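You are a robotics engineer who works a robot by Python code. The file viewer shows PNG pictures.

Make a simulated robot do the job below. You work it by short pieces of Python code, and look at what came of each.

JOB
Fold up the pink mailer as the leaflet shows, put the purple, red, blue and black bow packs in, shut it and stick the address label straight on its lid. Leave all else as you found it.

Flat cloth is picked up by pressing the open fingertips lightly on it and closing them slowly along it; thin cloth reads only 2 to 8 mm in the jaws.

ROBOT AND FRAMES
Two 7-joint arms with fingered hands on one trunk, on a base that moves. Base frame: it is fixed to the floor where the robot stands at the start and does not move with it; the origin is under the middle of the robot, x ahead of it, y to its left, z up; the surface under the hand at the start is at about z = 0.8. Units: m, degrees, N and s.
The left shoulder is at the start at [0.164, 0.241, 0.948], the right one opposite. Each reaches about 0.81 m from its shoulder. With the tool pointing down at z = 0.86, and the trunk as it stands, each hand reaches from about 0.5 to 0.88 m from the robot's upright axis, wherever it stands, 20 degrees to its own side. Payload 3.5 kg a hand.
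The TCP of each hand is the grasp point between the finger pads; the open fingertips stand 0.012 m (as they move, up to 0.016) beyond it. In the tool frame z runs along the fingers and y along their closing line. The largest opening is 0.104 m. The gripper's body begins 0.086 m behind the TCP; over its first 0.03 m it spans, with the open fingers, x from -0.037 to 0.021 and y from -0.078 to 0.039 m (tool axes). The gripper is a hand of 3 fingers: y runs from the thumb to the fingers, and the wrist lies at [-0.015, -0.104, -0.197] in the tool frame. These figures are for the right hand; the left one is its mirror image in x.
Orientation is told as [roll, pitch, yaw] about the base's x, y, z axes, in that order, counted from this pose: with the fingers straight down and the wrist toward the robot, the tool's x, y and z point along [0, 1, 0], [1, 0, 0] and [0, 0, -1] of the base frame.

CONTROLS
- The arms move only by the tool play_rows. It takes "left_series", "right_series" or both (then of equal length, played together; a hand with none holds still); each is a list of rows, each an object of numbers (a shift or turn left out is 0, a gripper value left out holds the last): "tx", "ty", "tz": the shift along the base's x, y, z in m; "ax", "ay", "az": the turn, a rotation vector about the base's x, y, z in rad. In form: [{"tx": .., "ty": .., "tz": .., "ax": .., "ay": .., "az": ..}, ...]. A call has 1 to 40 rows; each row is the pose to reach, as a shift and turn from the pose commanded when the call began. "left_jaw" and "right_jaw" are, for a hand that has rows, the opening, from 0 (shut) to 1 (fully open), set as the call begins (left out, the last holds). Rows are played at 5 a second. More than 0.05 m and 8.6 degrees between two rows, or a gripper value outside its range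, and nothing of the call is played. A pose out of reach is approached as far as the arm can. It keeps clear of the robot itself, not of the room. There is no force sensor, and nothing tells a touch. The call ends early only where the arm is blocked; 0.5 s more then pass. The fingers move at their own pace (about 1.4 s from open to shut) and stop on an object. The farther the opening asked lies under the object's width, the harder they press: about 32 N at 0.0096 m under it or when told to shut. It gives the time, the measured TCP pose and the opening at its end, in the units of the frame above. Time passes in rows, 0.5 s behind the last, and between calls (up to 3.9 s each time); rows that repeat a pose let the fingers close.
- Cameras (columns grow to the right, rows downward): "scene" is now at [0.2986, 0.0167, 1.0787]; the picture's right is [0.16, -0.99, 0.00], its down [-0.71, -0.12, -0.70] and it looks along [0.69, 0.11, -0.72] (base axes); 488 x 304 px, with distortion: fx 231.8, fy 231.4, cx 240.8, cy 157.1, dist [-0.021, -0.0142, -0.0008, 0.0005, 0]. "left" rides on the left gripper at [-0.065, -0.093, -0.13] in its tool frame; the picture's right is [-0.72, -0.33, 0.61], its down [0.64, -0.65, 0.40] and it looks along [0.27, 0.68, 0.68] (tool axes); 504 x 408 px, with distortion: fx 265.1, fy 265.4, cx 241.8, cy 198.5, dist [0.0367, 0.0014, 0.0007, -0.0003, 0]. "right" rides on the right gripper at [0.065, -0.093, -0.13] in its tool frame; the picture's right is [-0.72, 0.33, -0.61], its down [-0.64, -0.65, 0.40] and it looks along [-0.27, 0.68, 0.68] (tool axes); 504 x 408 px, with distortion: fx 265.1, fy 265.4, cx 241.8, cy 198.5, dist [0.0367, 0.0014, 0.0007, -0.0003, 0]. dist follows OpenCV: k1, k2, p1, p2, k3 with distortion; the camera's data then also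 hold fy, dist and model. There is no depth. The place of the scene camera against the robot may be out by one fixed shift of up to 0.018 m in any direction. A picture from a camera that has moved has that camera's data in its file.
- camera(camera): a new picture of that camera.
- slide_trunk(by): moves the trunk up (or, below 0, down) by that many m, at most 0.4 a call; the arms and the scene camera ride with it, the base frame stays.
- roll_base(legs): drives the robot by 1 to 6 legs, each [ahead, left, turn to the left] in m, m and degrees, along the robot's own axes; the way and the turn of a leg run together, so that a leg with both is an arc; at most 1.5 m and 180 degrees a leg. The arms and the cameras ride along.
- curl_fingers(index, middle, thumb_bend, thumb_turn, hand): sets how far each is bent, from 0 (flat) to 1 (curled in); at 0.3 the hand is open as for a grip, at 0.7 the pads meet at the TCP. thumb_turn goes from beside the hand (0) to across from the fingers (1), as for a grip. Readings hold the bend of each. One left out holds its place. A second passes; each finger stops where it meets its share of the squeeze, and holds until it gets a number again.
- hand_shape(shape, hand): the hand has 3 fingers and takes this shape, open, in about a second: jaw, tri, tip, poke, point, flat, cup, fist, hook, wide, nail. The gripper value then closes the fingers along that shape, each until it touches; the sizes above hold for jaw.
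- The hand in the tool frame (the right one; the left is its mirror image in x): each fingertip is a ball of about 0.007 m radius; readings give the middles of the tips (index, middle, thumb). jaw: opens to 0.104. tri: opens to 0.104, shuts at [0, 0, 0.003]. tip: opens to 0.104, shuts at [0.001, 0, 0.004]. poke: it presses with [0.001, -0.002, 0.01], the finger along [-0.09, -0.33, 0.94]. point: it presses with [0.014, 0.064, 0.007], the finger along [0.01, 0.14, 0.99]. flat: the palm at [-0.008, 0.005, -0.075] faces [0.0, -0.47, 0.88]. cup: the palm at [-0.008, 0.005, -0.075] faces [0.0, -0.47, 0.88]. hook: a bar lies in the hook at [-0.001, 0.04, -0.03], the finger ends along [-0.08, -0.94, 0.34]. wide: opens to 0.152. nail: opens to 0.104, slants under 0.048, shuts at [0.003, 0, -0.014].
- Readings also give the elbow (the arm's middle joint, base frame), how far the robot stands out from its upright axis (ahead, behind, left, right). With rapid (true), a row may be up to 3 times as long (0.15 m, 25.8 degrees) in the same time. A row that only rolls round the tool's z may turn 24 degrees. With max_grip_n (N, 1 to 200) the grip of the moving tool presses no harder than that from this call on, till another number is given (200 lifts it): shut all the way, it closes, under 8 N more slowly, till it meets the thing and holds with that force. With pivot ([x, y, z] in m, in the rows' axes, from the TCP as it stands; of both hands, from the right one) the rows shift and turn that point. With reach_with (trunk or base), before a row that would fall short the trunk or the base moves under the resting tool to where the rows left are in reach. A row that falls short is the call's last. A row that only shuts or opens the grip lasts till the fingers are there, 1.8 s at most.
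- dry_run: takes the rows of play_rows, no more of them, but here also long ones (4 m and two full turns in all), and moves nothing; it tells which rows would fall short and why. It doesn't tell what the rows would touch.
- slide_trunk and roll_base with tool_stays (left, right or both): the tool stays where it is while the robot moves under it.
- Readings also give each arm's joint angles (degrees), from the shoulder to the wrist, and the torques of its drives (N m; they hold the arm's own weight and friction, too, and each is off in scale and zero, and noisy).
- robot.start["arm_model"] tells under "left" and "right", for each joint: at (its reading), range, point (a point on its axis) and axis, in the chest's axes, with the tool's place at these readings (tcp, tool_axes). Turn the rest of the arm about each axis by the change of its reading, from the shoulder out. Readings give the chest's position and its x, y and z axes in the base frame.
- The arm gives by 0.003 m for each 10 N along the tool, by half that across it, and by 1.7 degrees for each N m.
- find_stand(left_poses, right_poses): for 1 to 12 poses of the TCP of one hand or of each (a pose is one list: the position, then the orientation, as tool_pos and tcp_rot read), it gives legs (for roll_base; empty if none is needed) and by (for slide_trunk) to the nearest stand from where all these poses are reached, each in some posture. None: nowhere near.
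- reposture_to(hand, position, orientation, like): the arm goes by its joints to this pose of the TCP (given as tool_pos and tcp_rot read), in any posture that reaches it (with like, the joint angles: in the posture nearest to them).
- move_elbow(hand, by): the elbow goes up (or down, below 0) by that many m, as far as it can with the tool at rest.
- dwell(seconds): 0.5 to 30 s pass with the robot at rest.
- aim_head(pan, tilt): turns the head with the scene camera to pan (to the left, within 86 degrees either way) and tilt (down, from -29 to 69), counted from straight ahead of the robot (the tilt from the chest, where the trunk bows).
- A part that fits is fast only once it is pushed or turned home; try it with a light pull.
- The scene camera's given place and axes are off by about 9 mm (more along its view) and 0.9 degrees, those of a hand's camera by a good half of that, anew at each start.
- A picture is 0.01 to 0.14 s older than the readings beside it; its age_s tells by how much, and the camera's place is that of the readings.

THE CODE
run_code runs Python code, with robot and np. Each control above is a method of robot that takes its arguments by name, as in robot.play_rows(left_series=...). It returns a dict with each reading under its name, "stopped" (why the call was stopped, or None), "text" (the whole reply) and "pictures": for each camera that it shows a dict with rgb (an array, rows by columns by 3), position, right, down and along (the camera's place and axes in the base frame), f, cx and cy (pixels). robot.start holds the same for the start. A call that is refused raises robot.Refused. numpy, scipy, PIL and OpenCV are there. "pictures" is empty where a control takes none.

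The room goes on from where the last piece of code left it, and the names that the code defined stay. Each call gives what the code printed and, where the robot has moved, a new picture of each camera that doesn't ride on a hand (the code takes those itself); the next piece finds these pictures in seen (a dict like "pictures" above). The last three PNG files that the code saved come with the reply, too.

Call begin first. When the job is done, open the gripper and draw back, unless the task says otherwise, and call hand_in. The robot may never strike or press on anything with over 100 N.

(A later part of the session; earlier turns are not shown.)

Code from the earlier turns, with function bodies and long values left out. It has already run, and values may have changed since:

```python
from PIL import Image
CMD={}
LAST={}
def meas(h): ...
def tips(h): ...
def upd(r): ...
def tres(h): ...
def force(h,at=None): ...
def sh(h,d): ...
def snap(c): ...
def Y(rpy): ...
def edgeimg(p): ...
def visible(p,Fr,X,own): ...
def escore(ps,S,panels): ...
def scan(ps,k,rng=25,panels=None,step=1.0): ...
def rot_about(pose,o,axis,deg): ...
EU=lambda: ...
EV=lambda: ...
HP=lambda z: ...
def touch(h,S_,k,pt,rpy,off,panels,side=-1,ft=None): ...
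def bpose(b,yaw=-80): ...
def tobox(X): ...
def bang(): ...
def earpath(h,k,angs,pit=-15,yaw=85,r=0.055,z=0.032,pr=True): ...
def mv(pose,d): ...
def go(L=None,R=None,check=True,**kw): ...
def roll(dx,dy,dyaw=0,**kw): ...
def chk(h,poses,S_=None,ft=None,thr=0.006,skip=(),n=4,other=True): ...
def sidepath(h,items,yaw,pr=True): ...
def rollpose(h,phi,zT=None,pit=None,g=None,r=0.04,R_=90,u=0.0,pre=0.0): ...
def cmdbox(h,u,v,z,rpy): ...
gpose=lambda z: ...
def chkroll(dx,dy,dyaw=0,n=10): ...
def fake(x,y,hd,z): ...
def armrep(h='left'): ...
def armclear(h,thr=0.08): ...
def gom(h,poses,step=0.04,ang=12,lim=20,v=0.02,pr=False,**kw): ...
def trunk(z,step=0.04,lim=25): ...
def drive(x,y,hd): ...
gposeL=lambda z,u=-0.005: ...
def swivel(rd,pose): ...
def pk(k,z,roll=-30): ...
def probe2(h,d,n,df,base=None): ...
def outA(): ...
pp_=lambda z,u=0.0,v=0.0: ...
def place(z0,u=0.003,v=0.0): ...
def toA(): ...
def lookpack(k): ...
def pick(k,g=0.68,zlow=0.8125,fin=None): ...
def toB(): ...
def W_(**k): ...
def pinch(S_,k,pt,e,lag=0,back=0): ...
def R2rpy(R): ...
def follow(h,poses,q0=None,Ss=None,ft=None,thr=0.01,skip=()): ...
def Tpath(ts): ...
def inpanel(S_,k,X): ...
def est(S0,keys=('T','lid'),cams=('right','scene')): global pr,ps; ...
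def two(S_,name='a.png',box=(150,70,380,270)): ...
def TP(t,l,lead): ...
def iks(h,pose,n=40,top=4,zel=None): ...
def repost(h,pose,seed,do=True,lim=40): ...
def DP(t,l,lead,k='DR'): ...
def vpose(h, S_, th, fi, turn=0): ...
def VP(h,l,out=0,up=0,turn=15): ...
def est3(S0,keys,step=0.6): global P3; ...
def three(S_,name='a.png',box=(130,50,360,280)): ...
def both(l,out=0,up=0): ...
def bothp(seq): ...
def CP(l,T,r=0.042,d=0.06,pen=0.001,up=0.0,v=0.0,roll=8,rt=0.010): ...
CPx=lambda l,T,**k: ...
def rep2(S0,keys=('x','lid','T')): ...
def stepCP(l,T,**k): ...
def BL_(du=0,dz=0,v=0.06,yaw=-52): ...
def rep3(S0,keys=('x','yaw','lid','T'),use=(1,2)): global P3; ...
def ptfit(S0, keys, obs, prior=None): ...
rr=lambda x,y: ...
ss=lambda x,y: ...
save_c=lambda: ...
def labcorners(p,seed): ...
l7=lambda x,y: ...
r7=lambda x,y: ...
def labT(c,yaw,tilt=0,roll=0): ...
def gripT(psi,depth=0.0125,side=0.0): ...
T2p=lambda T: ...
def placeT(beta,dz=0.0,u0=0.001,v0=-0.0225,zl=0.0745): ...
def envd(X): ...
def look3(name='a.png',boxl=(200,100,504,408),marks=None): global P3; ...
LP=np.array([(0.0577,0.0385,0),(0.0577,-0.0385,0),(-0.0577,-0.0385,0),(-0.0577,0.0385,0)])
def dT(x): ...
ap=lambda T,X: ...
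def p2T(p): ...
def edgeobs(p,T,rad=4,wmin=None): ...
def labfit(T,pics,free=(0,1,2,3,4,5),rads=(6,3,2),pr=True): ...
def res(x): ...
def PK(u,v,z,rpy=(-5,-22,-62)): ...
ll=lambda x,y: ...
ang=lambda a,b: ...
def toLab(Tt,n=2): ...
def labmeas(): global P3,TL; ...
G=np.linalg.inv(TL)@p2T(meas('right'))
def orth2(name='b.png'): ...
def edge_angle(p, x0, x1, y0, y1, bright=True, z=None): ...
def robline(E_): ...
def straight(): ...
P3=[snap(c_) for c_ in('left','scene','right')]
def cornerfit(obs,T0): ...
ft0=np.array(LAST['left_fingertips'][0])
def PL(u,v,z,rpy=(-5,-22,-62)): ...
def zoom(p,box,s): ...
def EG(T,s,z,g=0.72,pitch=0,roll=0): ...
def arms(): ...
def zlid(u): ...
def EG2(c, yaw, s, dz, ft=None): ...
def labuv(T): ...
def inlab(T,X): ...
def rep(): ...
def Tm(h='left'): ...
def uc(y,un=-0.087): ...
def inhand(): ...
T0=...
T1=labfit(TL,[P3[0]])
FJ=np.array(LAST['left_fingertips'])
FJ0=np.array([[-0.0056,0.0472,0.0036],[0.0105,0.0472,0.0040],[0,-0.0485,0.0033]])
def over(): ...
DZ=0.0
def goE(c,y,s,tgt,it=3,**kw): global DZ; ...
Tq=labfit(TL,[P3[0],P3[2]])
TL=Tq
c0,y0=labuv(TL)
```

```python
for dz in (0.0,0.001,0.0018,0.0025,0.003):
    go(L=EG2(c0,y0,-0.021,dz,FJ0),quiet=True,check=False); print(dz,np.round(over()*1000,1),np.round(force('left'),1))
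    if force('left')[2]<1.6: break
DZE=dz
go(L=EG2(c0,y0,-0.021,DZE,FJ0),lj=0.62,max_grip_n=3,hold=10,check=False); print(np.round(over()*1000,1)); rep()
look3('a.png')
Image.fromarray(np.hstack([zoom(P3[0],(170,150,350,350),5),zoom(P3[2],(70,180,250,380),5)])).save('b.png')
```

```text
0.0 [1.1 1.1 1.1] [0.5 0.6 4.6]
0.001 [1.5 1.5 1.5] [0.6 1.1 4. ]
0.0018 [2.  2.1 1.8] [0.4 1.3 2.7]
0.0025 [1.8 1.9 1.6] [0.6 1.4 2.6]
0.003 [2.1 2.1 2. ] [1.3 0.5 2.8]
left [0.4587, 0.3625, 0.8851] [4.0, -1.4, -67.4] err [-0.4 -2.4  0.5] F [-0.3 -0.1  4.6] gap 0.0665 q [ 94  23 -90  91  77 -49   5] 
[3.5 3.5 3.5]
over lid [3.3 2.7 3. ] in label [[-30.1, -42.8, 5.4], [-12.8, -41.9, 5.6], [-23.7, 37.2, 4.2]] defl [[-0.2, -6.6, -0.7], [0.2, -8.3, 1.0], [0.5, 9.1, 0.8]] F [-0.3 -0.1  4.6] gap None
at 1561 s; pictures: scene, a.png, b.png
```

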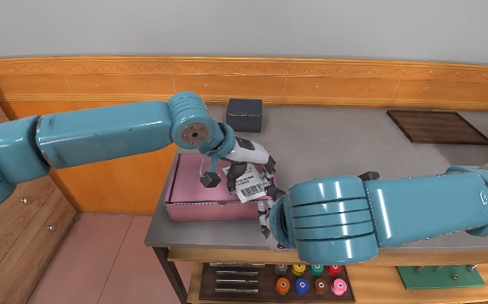

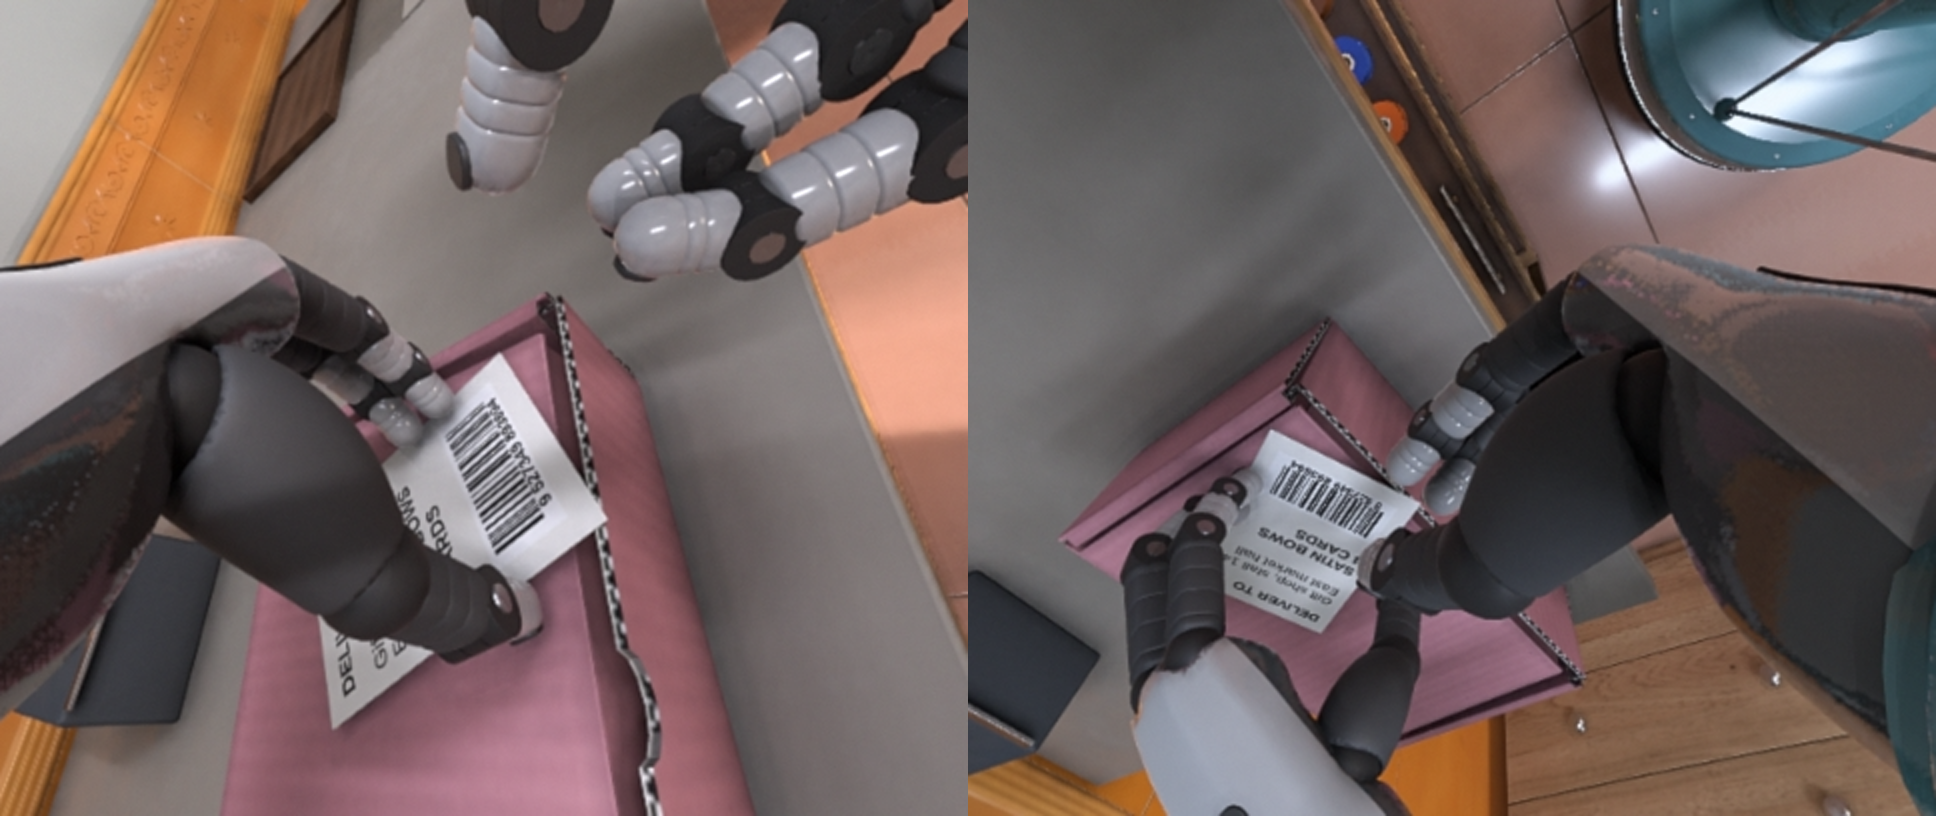

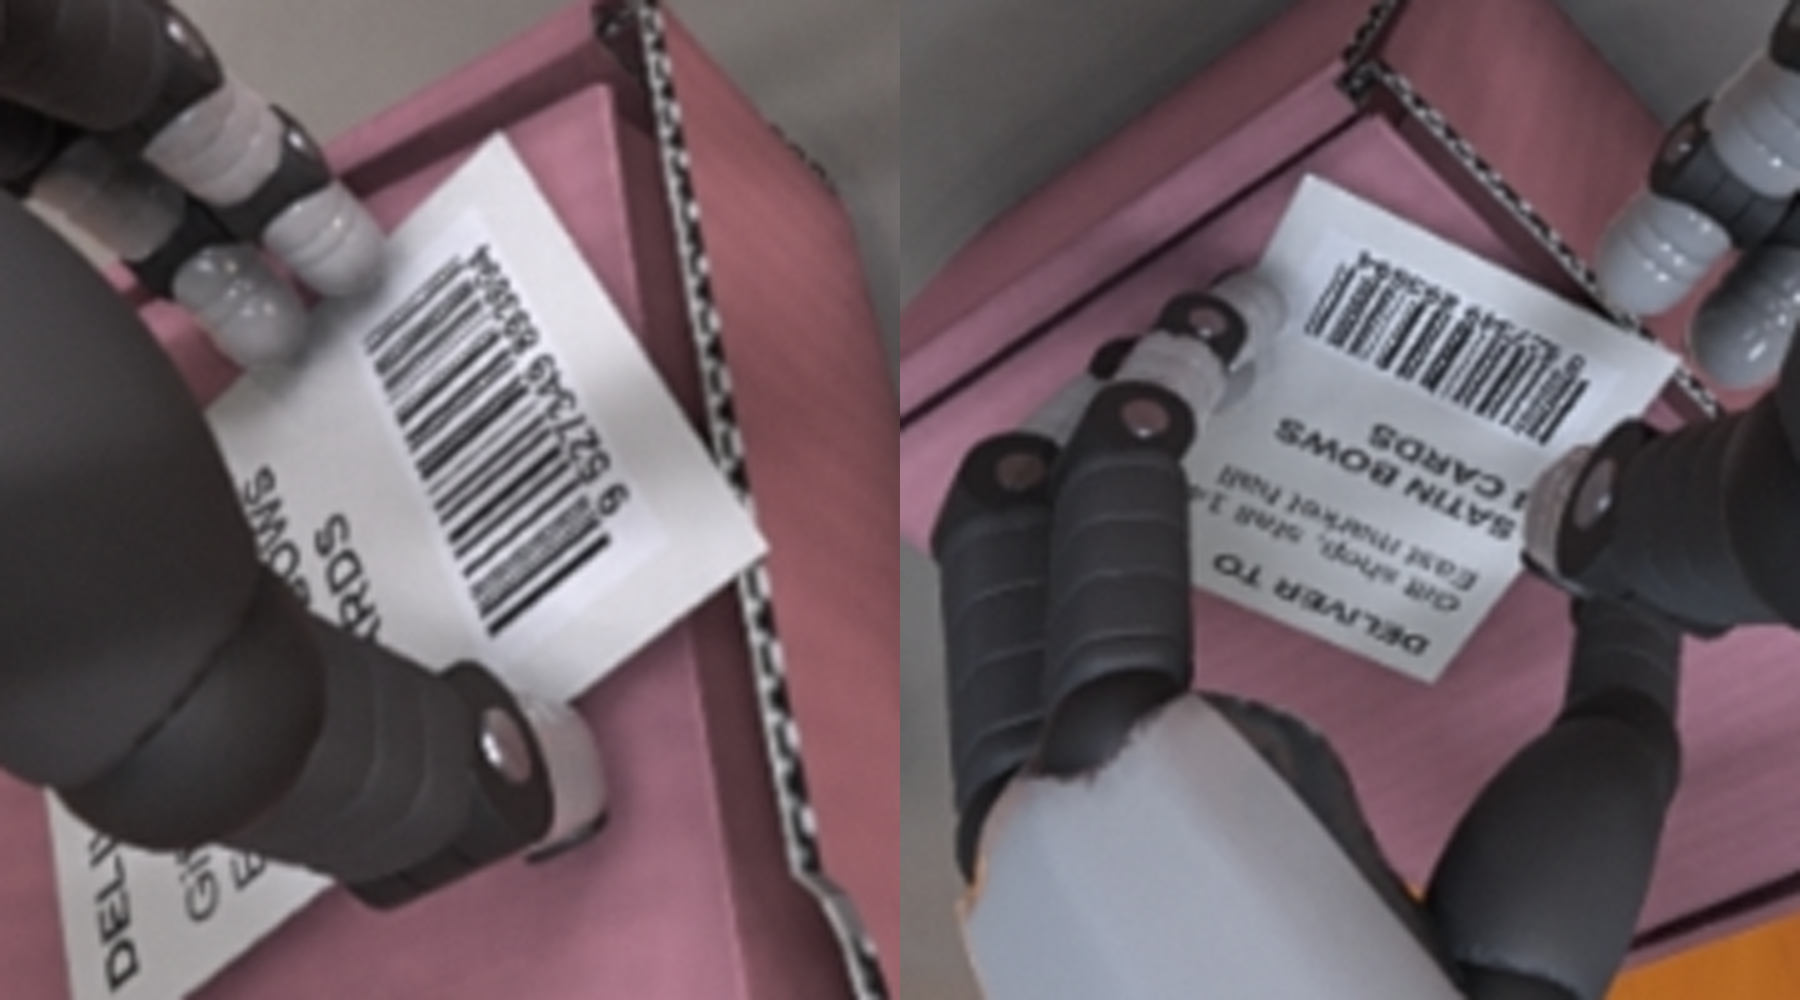

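```python
Pa=P3
go(L=sh('left',[0,0,0.008]),v=0.004,check=False)
look3('a.png')
Ta=labfit(TL,[Pa[0],Pa[2]],rads=(10,8,6,3,2)); print(np.round([tobox(x) for x in ap(Ta,LP)],4))
Tq=labfit(Ta,[P3[0],P3[2]],rads=(10,8,6,3,2)); print(np.round([tobox(x) for x in ap(Tq,LP)],4)); rep()
Image.fromarray(np.hstack([zoom(P3[0],(170,150,350,350),5),zoom(P3[2],(70,180,250,380),5)])).save('b.png')
```

```text
left [0.4581, 0.3636, 0.8909] [4.1, -1.5, -67.5] err [-1.  -1.3 -1.7] F [ 0.9 -0.9 -1.3] gap 0.0643 q [ 95  23 -90  91  77 -50   5] 
edges [[7, 4, 5, 10], [10, 3, 7, 9]] rms 0.88 centre [0.484  0.3707 0.8704] rpy [11.94 -3.09 23.75]
[[ 0.0221  0.0047  0.0794]
 [ 0.0534 -0.0638  0.0635]
 [-0.0519 -0.1105  0.0573]
 [-0.0832 -0.0419  0.0732]]
edges [[7, 4, 6, 9], [8, 3, 7, 8]] rms 0.79 centre [0.4847 0.3709 0.8694] rpy [11.2  -2.48 23.96]
[[ 0.0227  0.0053  0.0774]
 [ 0.0542 -0.0634  0.0624]
 [-0.051  -0.1105  0.0574]
 [-0.0825 -0.0418  0.0724]]
over lid [9.2 8.6 9.7] in label [[-30.3, -41.5, 11.3], [-12.9, -40.7, 11.5], [-23.4, 38.8, 10.9]] defl [[-0.2, -6.6, -0.7], [0.2, -8.3, 1.0], [0.9, 8.7, -0.1]] F [ 0.9 -0.9 -1.3] gap None
at 1562 s; pictures: scene, a.png, b.png
```

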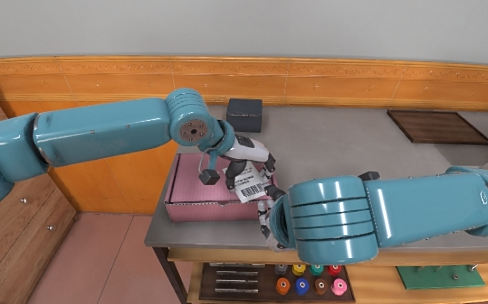

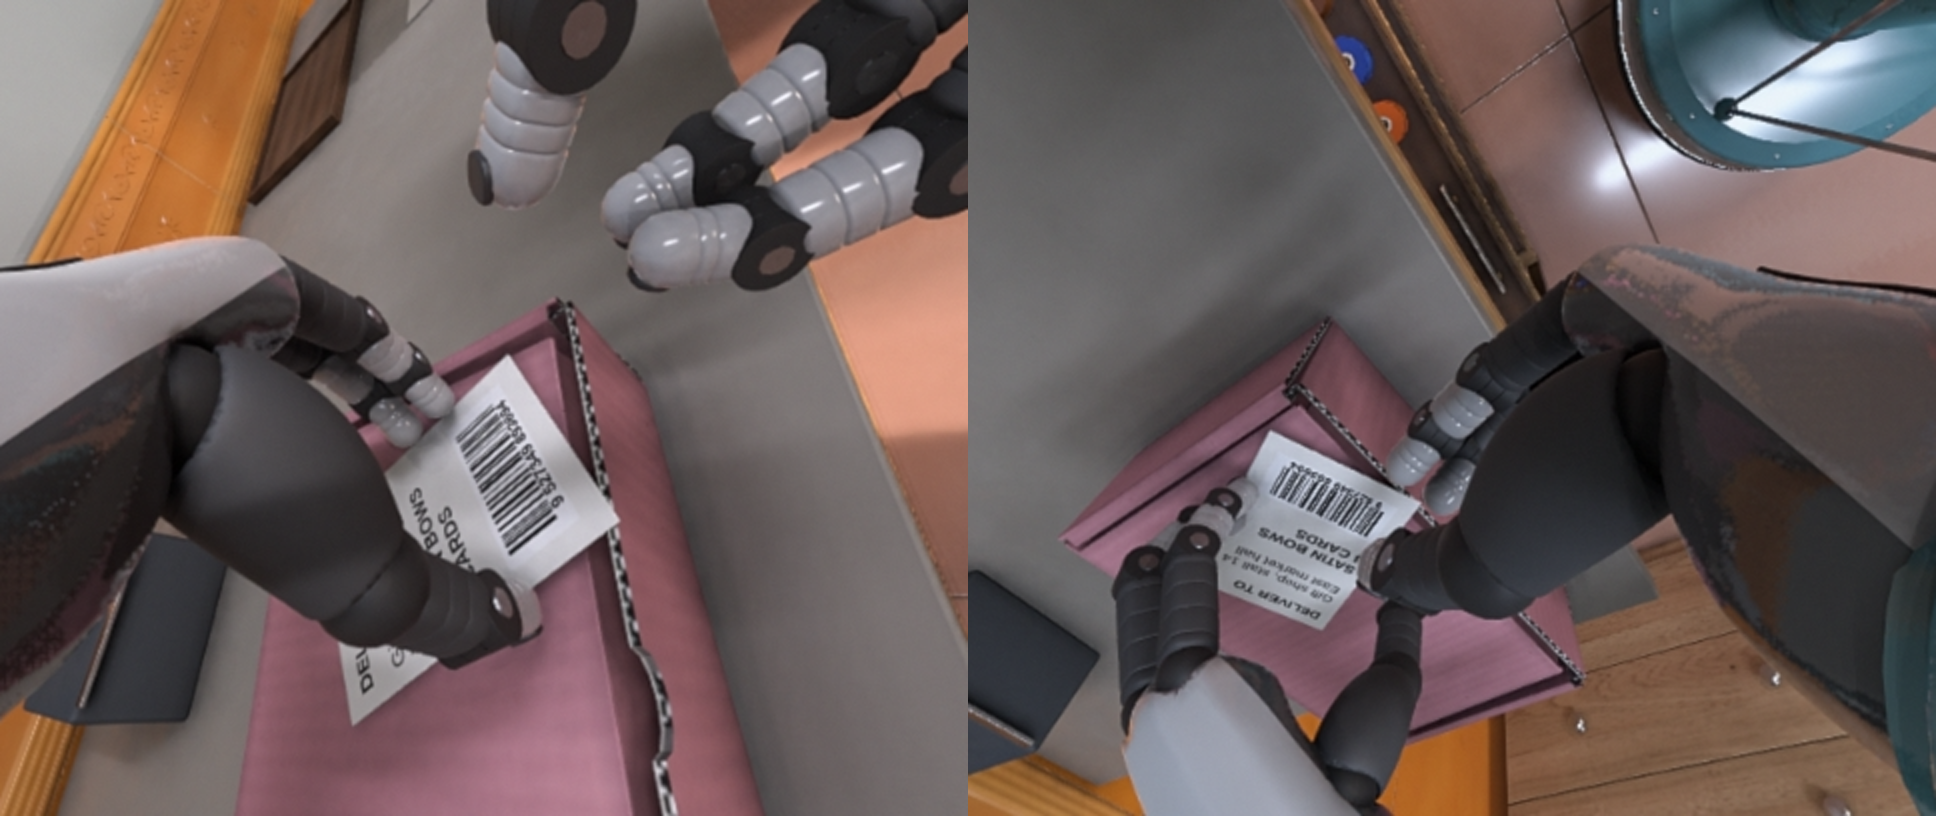

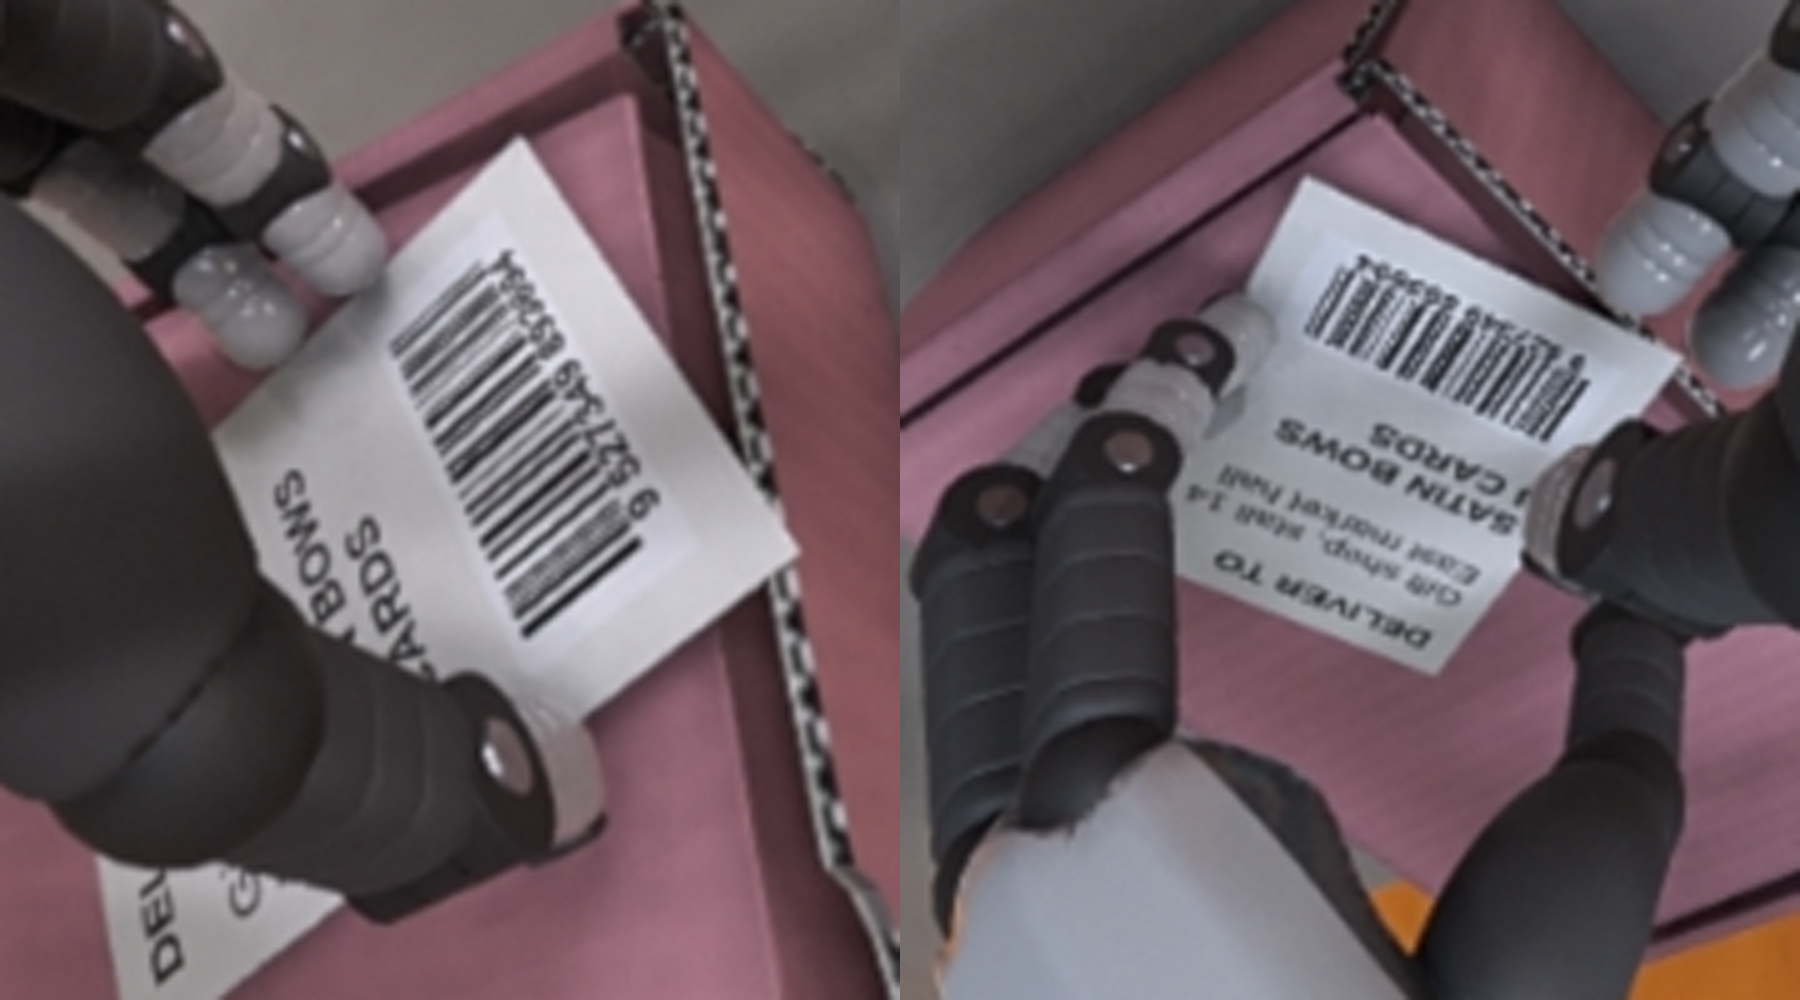

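```python
go(L=sh('left',[0,0,0.03]),v=0.01,check=False)
upd(robot.hand_shape(shape='poke',hand='left'))
FTL=np.array(LAST['left_fingertips'][0]); print(FTL,ft0)
FTL=ft0.copy()
gom('left',[PL(0.06,-0.03,0.125)],lim=8,max_grip_n=30)
look3('a.png')
Tq=labfit(TL,[P3[0],P3[2]],rads=(8,6,3,2)); print(np.round([tobox(x) for x in ap(Tq,LP)],4))
```

```text
left [0.4593, 0.3637, 0.9205] [4.1, -1.5, -67.5] err [ 0.2 -1.2 -2.1] F [ 0.7 -1.  -1. ] gap 0.0643 q [ 99  23 -89  92  80 -52   5] 
[-0.0027  0.0074  0.0049] [-0.0032  0.      0.0028]
left [0.562, 0.3947, 0.9275] [-4.9, -22.0, -62.4] err [ 0.5 -1.1 -1.8] F [ 0.2 -0.3  0.2] gap 0.0004 q [ 86  25 -73  68 105 -41 -32] 
  elbow [0.2927, 0.7318, 1.0594] {}
edges [[20, 20, 6, 13], [20, 20, 15, 13]] rms 0.30 centre [0.48   0.3697 0.8769] rpy [-0.19  0.08 22.53]
[[ 0.0195  0.0039  0.0747]
 [ 0.0492 -0.0671  0.075 ]
 [-0.0573 -0.1116  0.0751]
 [-0.0869 -0.0405  0.0749]]
at 1568 s; pictures: scene, a.png
```

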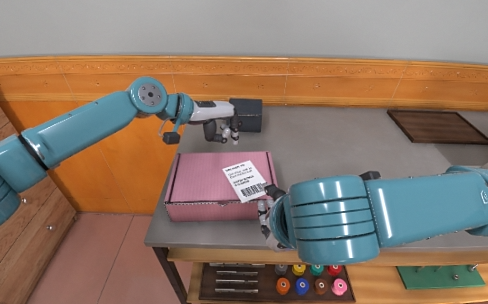

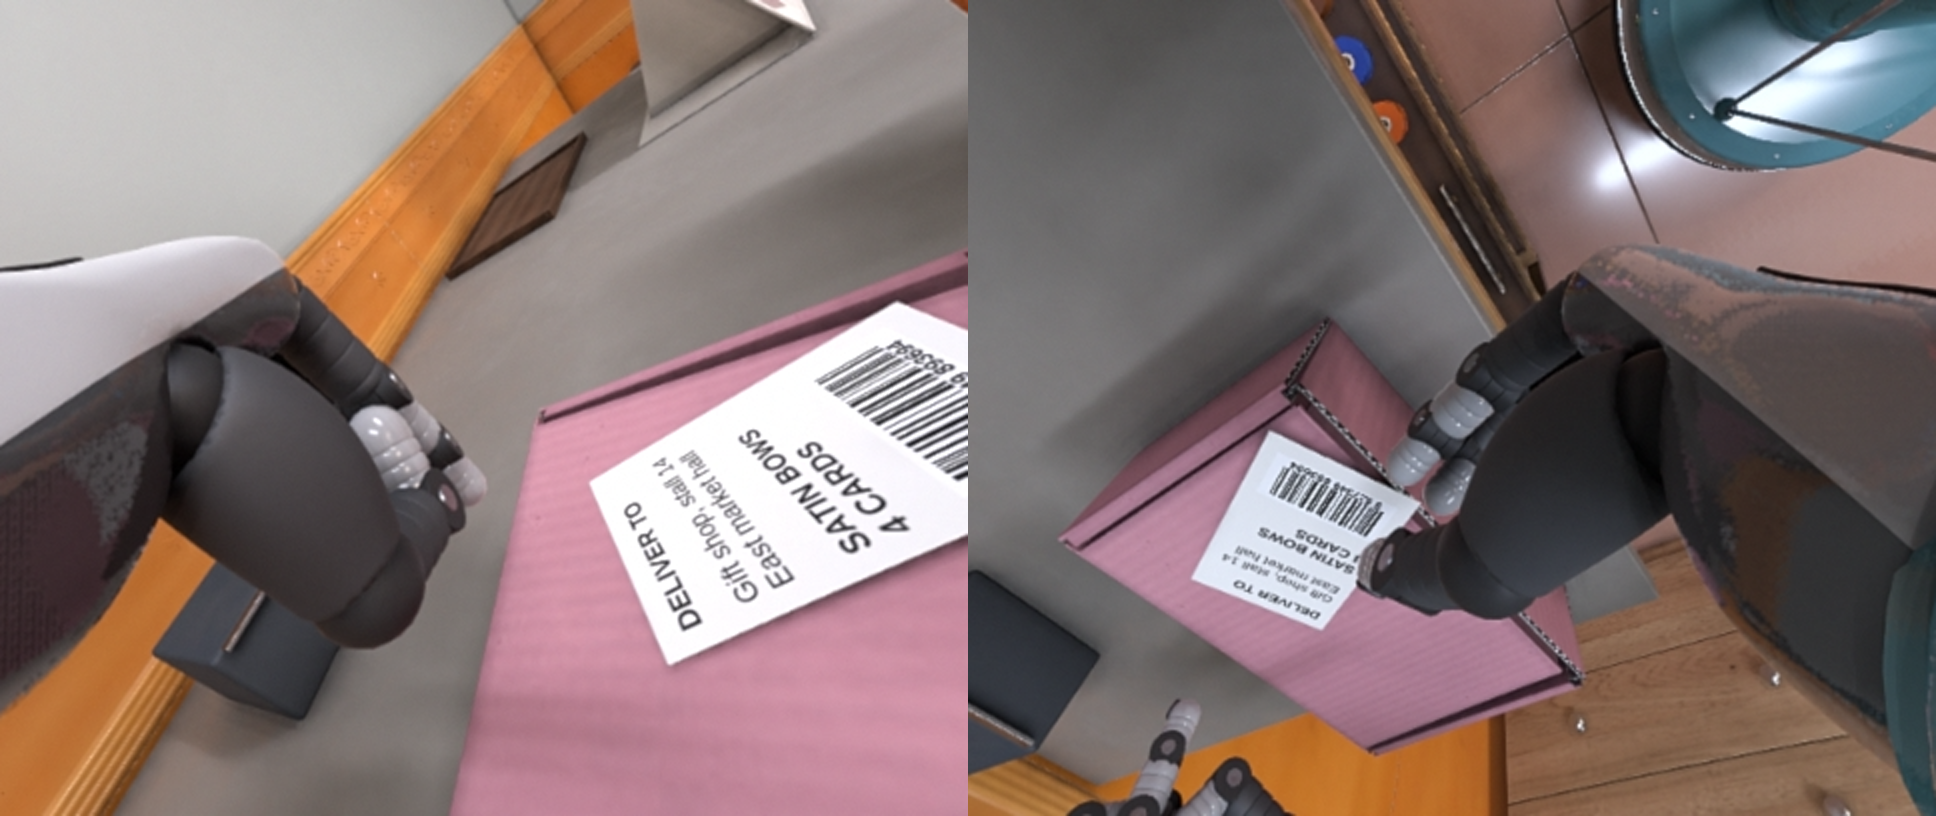

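```python
TL=Tq.copy()
go(L=[PL(0.058,-0.052,0.10),PL(0.058,-0.052,0.087)],v=0.01)
ft1=np.array(LAST['left_fingertips'][0]); f0=force('left'); print(ft1)
for z in np.arange(0.085,0.076,-0.001):
    go(L=PL(0.058,-0.052,z),quiet=True,check=False)
    f=force('left')-f0; d=(np.array(LAST['left_fingertips'][0])-ft1)*1000
    print('%.4f'%z,np.round(tobox(tips('left')[0]),4),np.round(f,2),np.round(d,2), np.round((meas('left')[0]-CMD['left'][0])*1000,2))
    if f[2]>1.2 or np.abs(d).max()>0.5: break
ZP=z
look3('a.png')
```

```text
left [0.5606, 0.3746, 0.8892] [-4.9, -22.0, -62.4] err [ 1.1  0.8 -2.1] F [ 0.  -0.1 -0.1] gap 0.0004 q [ 82  21 -74  65 103 -38 -34] 
[-0.003   0.001   0.0025]
0.0850 [ 0.0587 -0.0528  0.0836] [-0.6   0.76  0.61] [0. 0. 0.] [ 0.14 -0.18 -2.03]
0.0840 [ 0.0586 -0.0518  0.0838] [-0.41  0.73  0.16] [0. 0. 0.] [ 0.04  0.82 -0.83]
0.0830 [ 0.0591 -0.0523  0.0811] [-0.8   0.87  0.67] [0. 0. 0.] [ 0.54  0.32 -2.53]
0.0820 [ 0.0594 -0.0527  0.0815] [-0.68  0.92  0.68] [0. 0. 0.] [ 0.84 -0.08 -1.13]
0.0810 [ 0.0596 -0.0522  0.0798] [-0.08  0.19  0.93] [0.4 0.2 0.4] [ 0.54  0.52 -1.53]
0.0800 [ 0.0594 -0.0523  0.0795] [-0.73  0.43  1.95] [0.4 0.2 0.4] [ 0.34  0.42 -0.83]
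at 1572 s; pictures: scene, a.png
```

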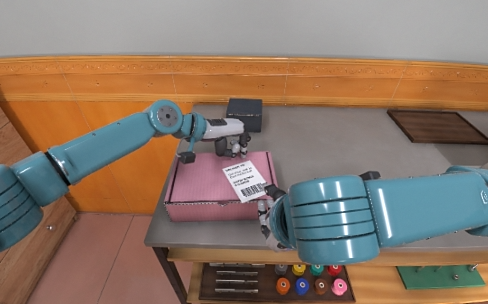

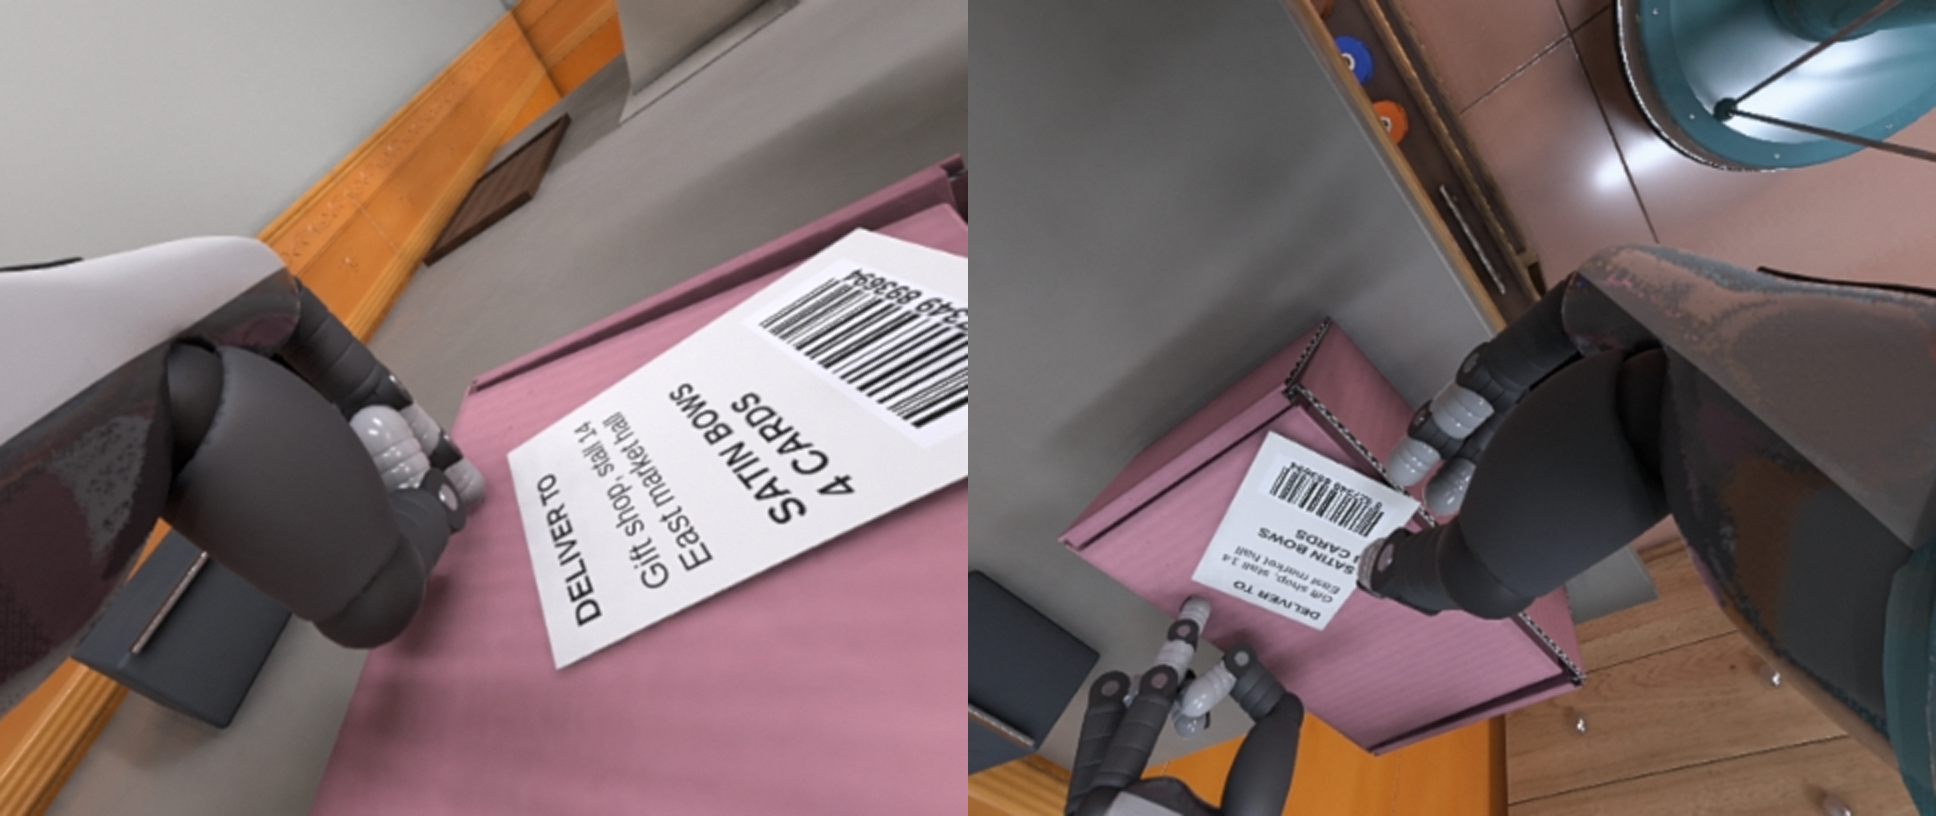

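```python
Tr=labfit(TL,[P3[2]],free=(0,1,5))
def track(T,cams=('right',),free=(0,1,5),rads=(8,6,3,2)):
    ps=[snap(c) for c in cams]; T=labfit(T,ps,free=free,rads=rads,pr=False); c,y=labuv(T); print('label',np.round(c,4),'yaw %.1f'%y,end=' | '); return T
def skim(u,v):
    go(L=PL(u,v,0.0803+0.05*(u-0.058)+ZA),v=0.002,quiet=True,check=False)
    print('tip',np.round(tobox(tips('left')[0]),4),'F',np.round(force('left')-f0,1),'d',np.round((np.array(LAST['left_fingertips'][0])-ft1)*1000,1))
ZA=0
for u in (0.053,0.049,0.045,0.041,0.037):
    skim(u,-0.053); Tr=track(Tr)
look3('a.png')
```

```text
edges [[20, 20, 17, 12]] rms 0.29 centre [0.4801 0.37   0.8769] rpy [-0.19  0.08 22.62]
tip [ 0.0539 -0.053   0.0794] F [0.5 0.1 1.3] d [0.4 0.2 0.4]
label [-0.0188 -0.0535] yaw 22.8 | tip [ 0.0516 -0.054   0.0789] F [ 0.1 -0.1  2.4] d [0.4 0.2 0.4]
label [-0.0189 -0.0536] yaw 22.8 | tip [ 0.0451 -0.0508  0.0792] F [ 1.3 -0.1  2.9] d [ 1.5 -2.  -0.2]
label [-0.0209 -0.0537] yaw 22.6 | tip [ 0.0434 -0.0512  0.0783] F [1.1 0.1 3.3] d [ 1.5 -2.  -0.2]
label [-0.0247 -0.054 ] yaw 22.4 | tip [ 0.0406 -0.0553  0.0793] F [1.2 0.6 2.5] d [0.9 2.  1.7]
label [-0.0264 -0.0548] yaw 21.6 |
at 1578 s; pictures: scene, a.png
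```

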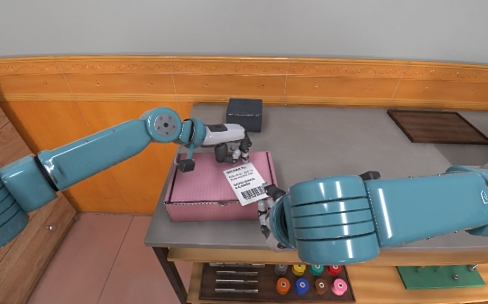

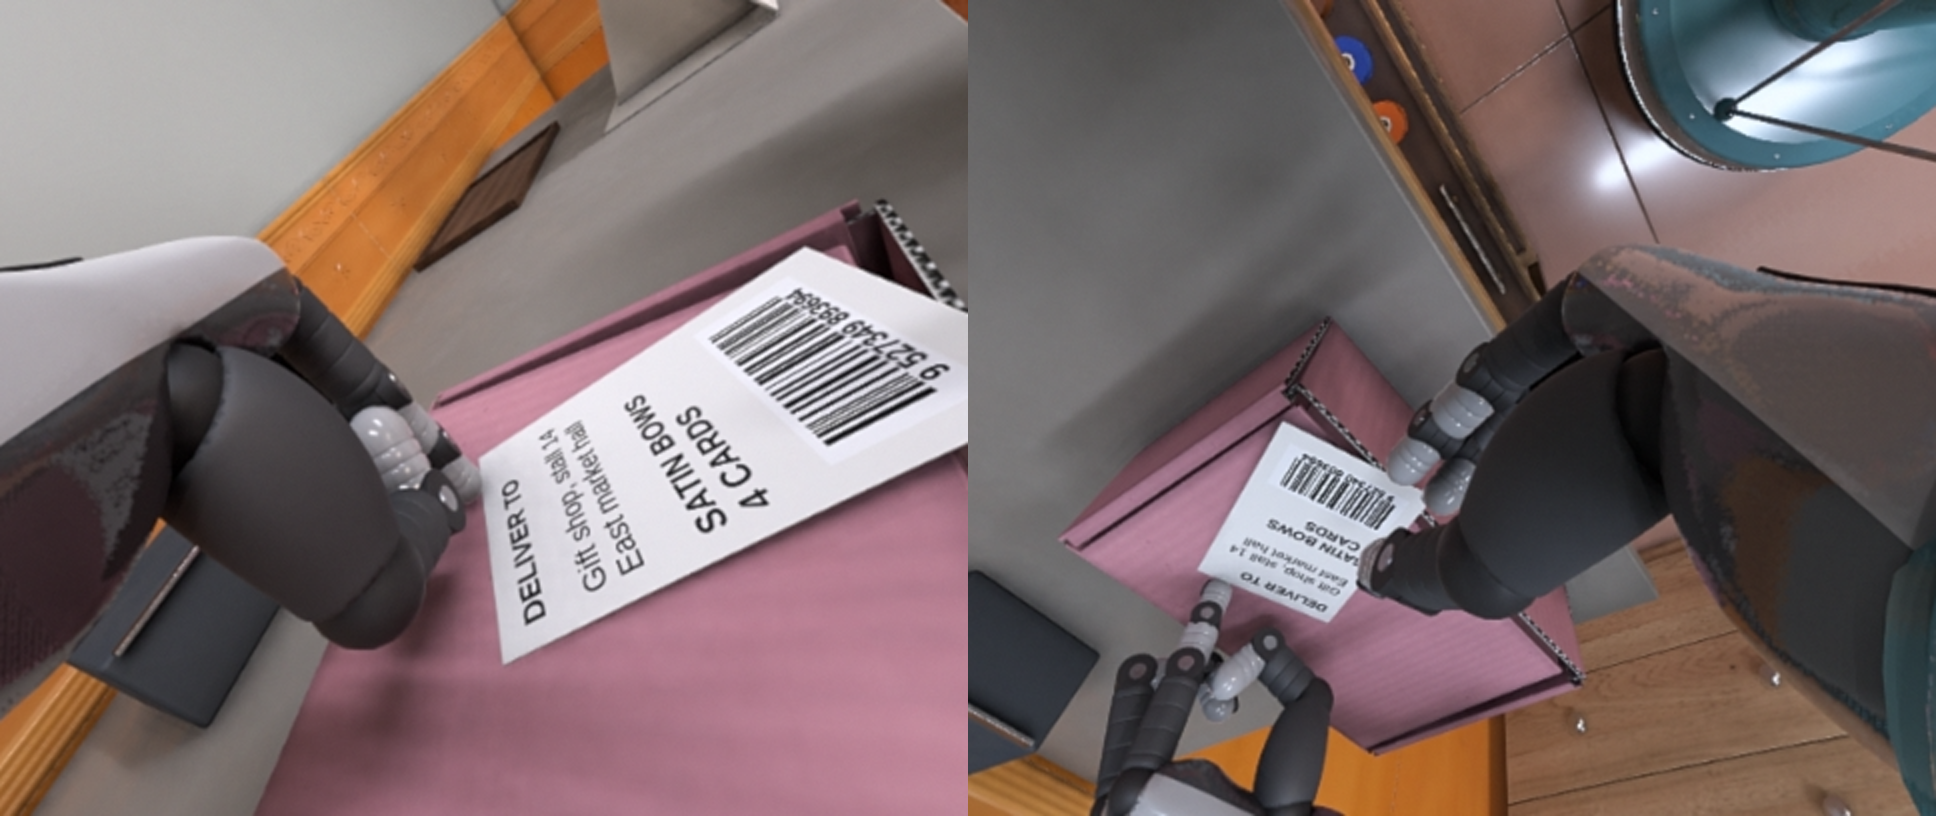

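```python
ZA=0.0007
for u in (0.033,0.029,0.025,0.021,0.017,0.013):
    skim(u,-0.054); Tr=track(Tr)
look3('a.png')
TL=labfit(Tr,[P3[0],P3[2]]); print(np.round([tobox(x) for x in ap(TL,LP)],4))
```

```text
tip [ 0.0376 -0.0546  0.0794] F [ 1.2 -0.6  2.7] d [1.4 0.8 0.4]
label [-0.0299 -0.055 ] yaw 21.6 | tip [ 0.0277 -0.052   0.0781] F [ 1.6 -0.4  2.5] d [-0.2 -3.4  0.3]
label [-0.0367 -0.0541] yaw 22.4 | tip [ 0.0285 -0.0562  0.0783] F [-0.5  0.6  1.3] d [0.9 2.8 1.6]
label [-0.0397 -0.0553] yaw 21.9 | tip [ 0.0237 -0.0541  0.0781] F [ 0.5 -0.   2.4] d [0.8 0.9 0.9]
label [-0.0424 -0.0556] yaw 22.4 | tip [ 0.0205 -0.0527  0.0783] F [ 1.2 -0.3  2.9] d [ 1.4 -1.1  0.5]
label [-0.0471 -0.0587] yaw 24.8 | tip [ 0.0148 -0.0523  0.0772] F [1.1 0.1 3. ] d [ 1.4 -1.1  0.5]
label [-0.052  -0.0601] yaw 25.0 | edges [[8, 20, 10, 17], [14, 19, 9, 3]] rms 0.31 centre [0.4469 0.3636 0.8764] rpy [ 0.31  0.45 24.74]
[[-0.0158 -0.0008  0.0741]
 [ 0.0166 -0.0707  0.0737]
 [-0.0881 -0.1192  0.0746]
 [-0.1205 -0.0494  0.075 ]]
at 1584 s; pictures: scene, a.png
```

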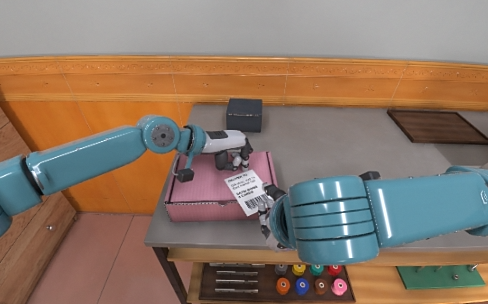

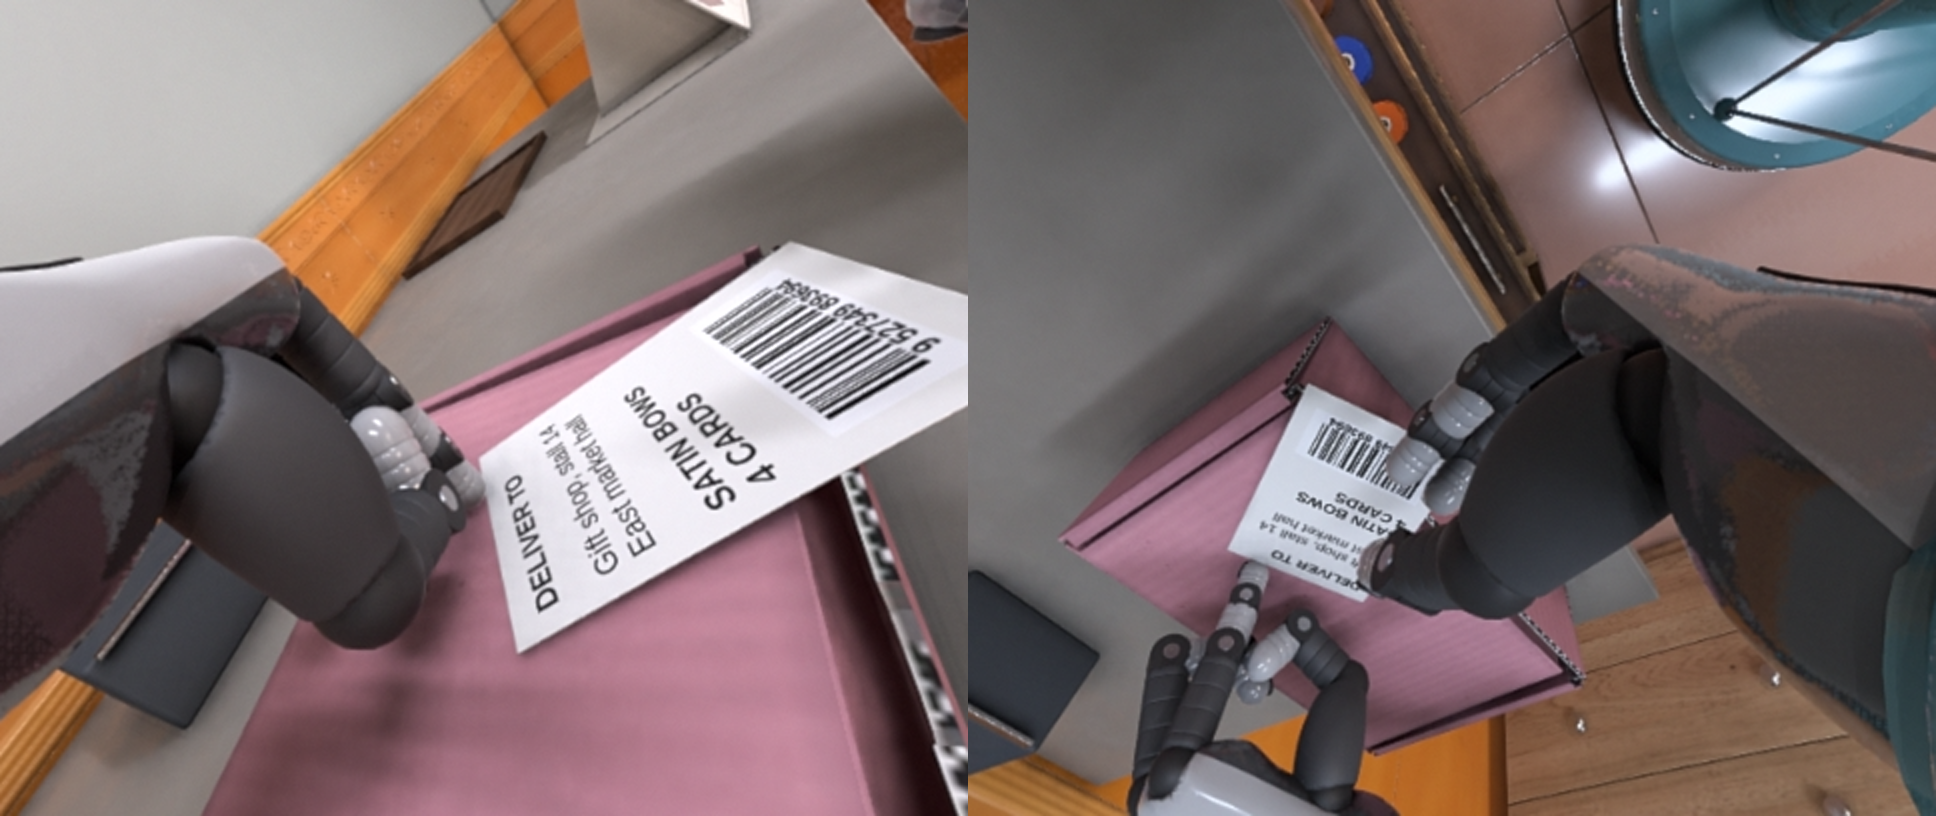

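```python
go(L=[PL(0.02,-0.052,0.081),PL(0.04,-0.02,0.13)],v=0.008)
print(np.round(G,4)); print(LAST['right_fingertips'],LAST['right_bend'],LAST['right_shape'],LAST['right_elbow'])
look3('a.png')
TL=labfit(TL,[P3[0],P3[2]]); print(np.round([tobox(x) for x in ap(TL,LP)],4))
```

```text
left [0.5427, 0.407, 0.9344] [-5.0, -22.0, -62.4] err [1.2 1.2 0.1] F [ 0.2 -0.6 -0.2] gap 0.0004 q [ 85  30 -74  77 102 -40 -27] 
[[ 0.2171 -0.0824  0.9727 -0.0505]
 [-0.9761 -0.011   0.2169  0.0012]
 [-0.0072 -0.9965 -0.0828 -0.0002]
 [ 0.      0.      0.      1.    ]]
[[0.0056, 0.0056, 0.0038], [-0.0117, 0.0061, 0.0034], [-0.0021, -0.0268, 0.003]] [0.7, 0.71, 0.58, 1.0] fingers [0.252, 0.0436, 1.0528]
edges [[20, 19, 0, 10], [20, 19, 5, 3]] rms 0.33 centre [0.4465 0.3635 0.8761] rpy [ 0.55 -0.09 25.26]
[[-0.0167 -0.0007  0.0746]
 [ 0.0163 -0.0702  0.0738]
 [-0.0879 -0.1197  0.0736]
 [-0.121  -0.0502  0.0744]]
at 1586 s; pictures: scene, a.png
```

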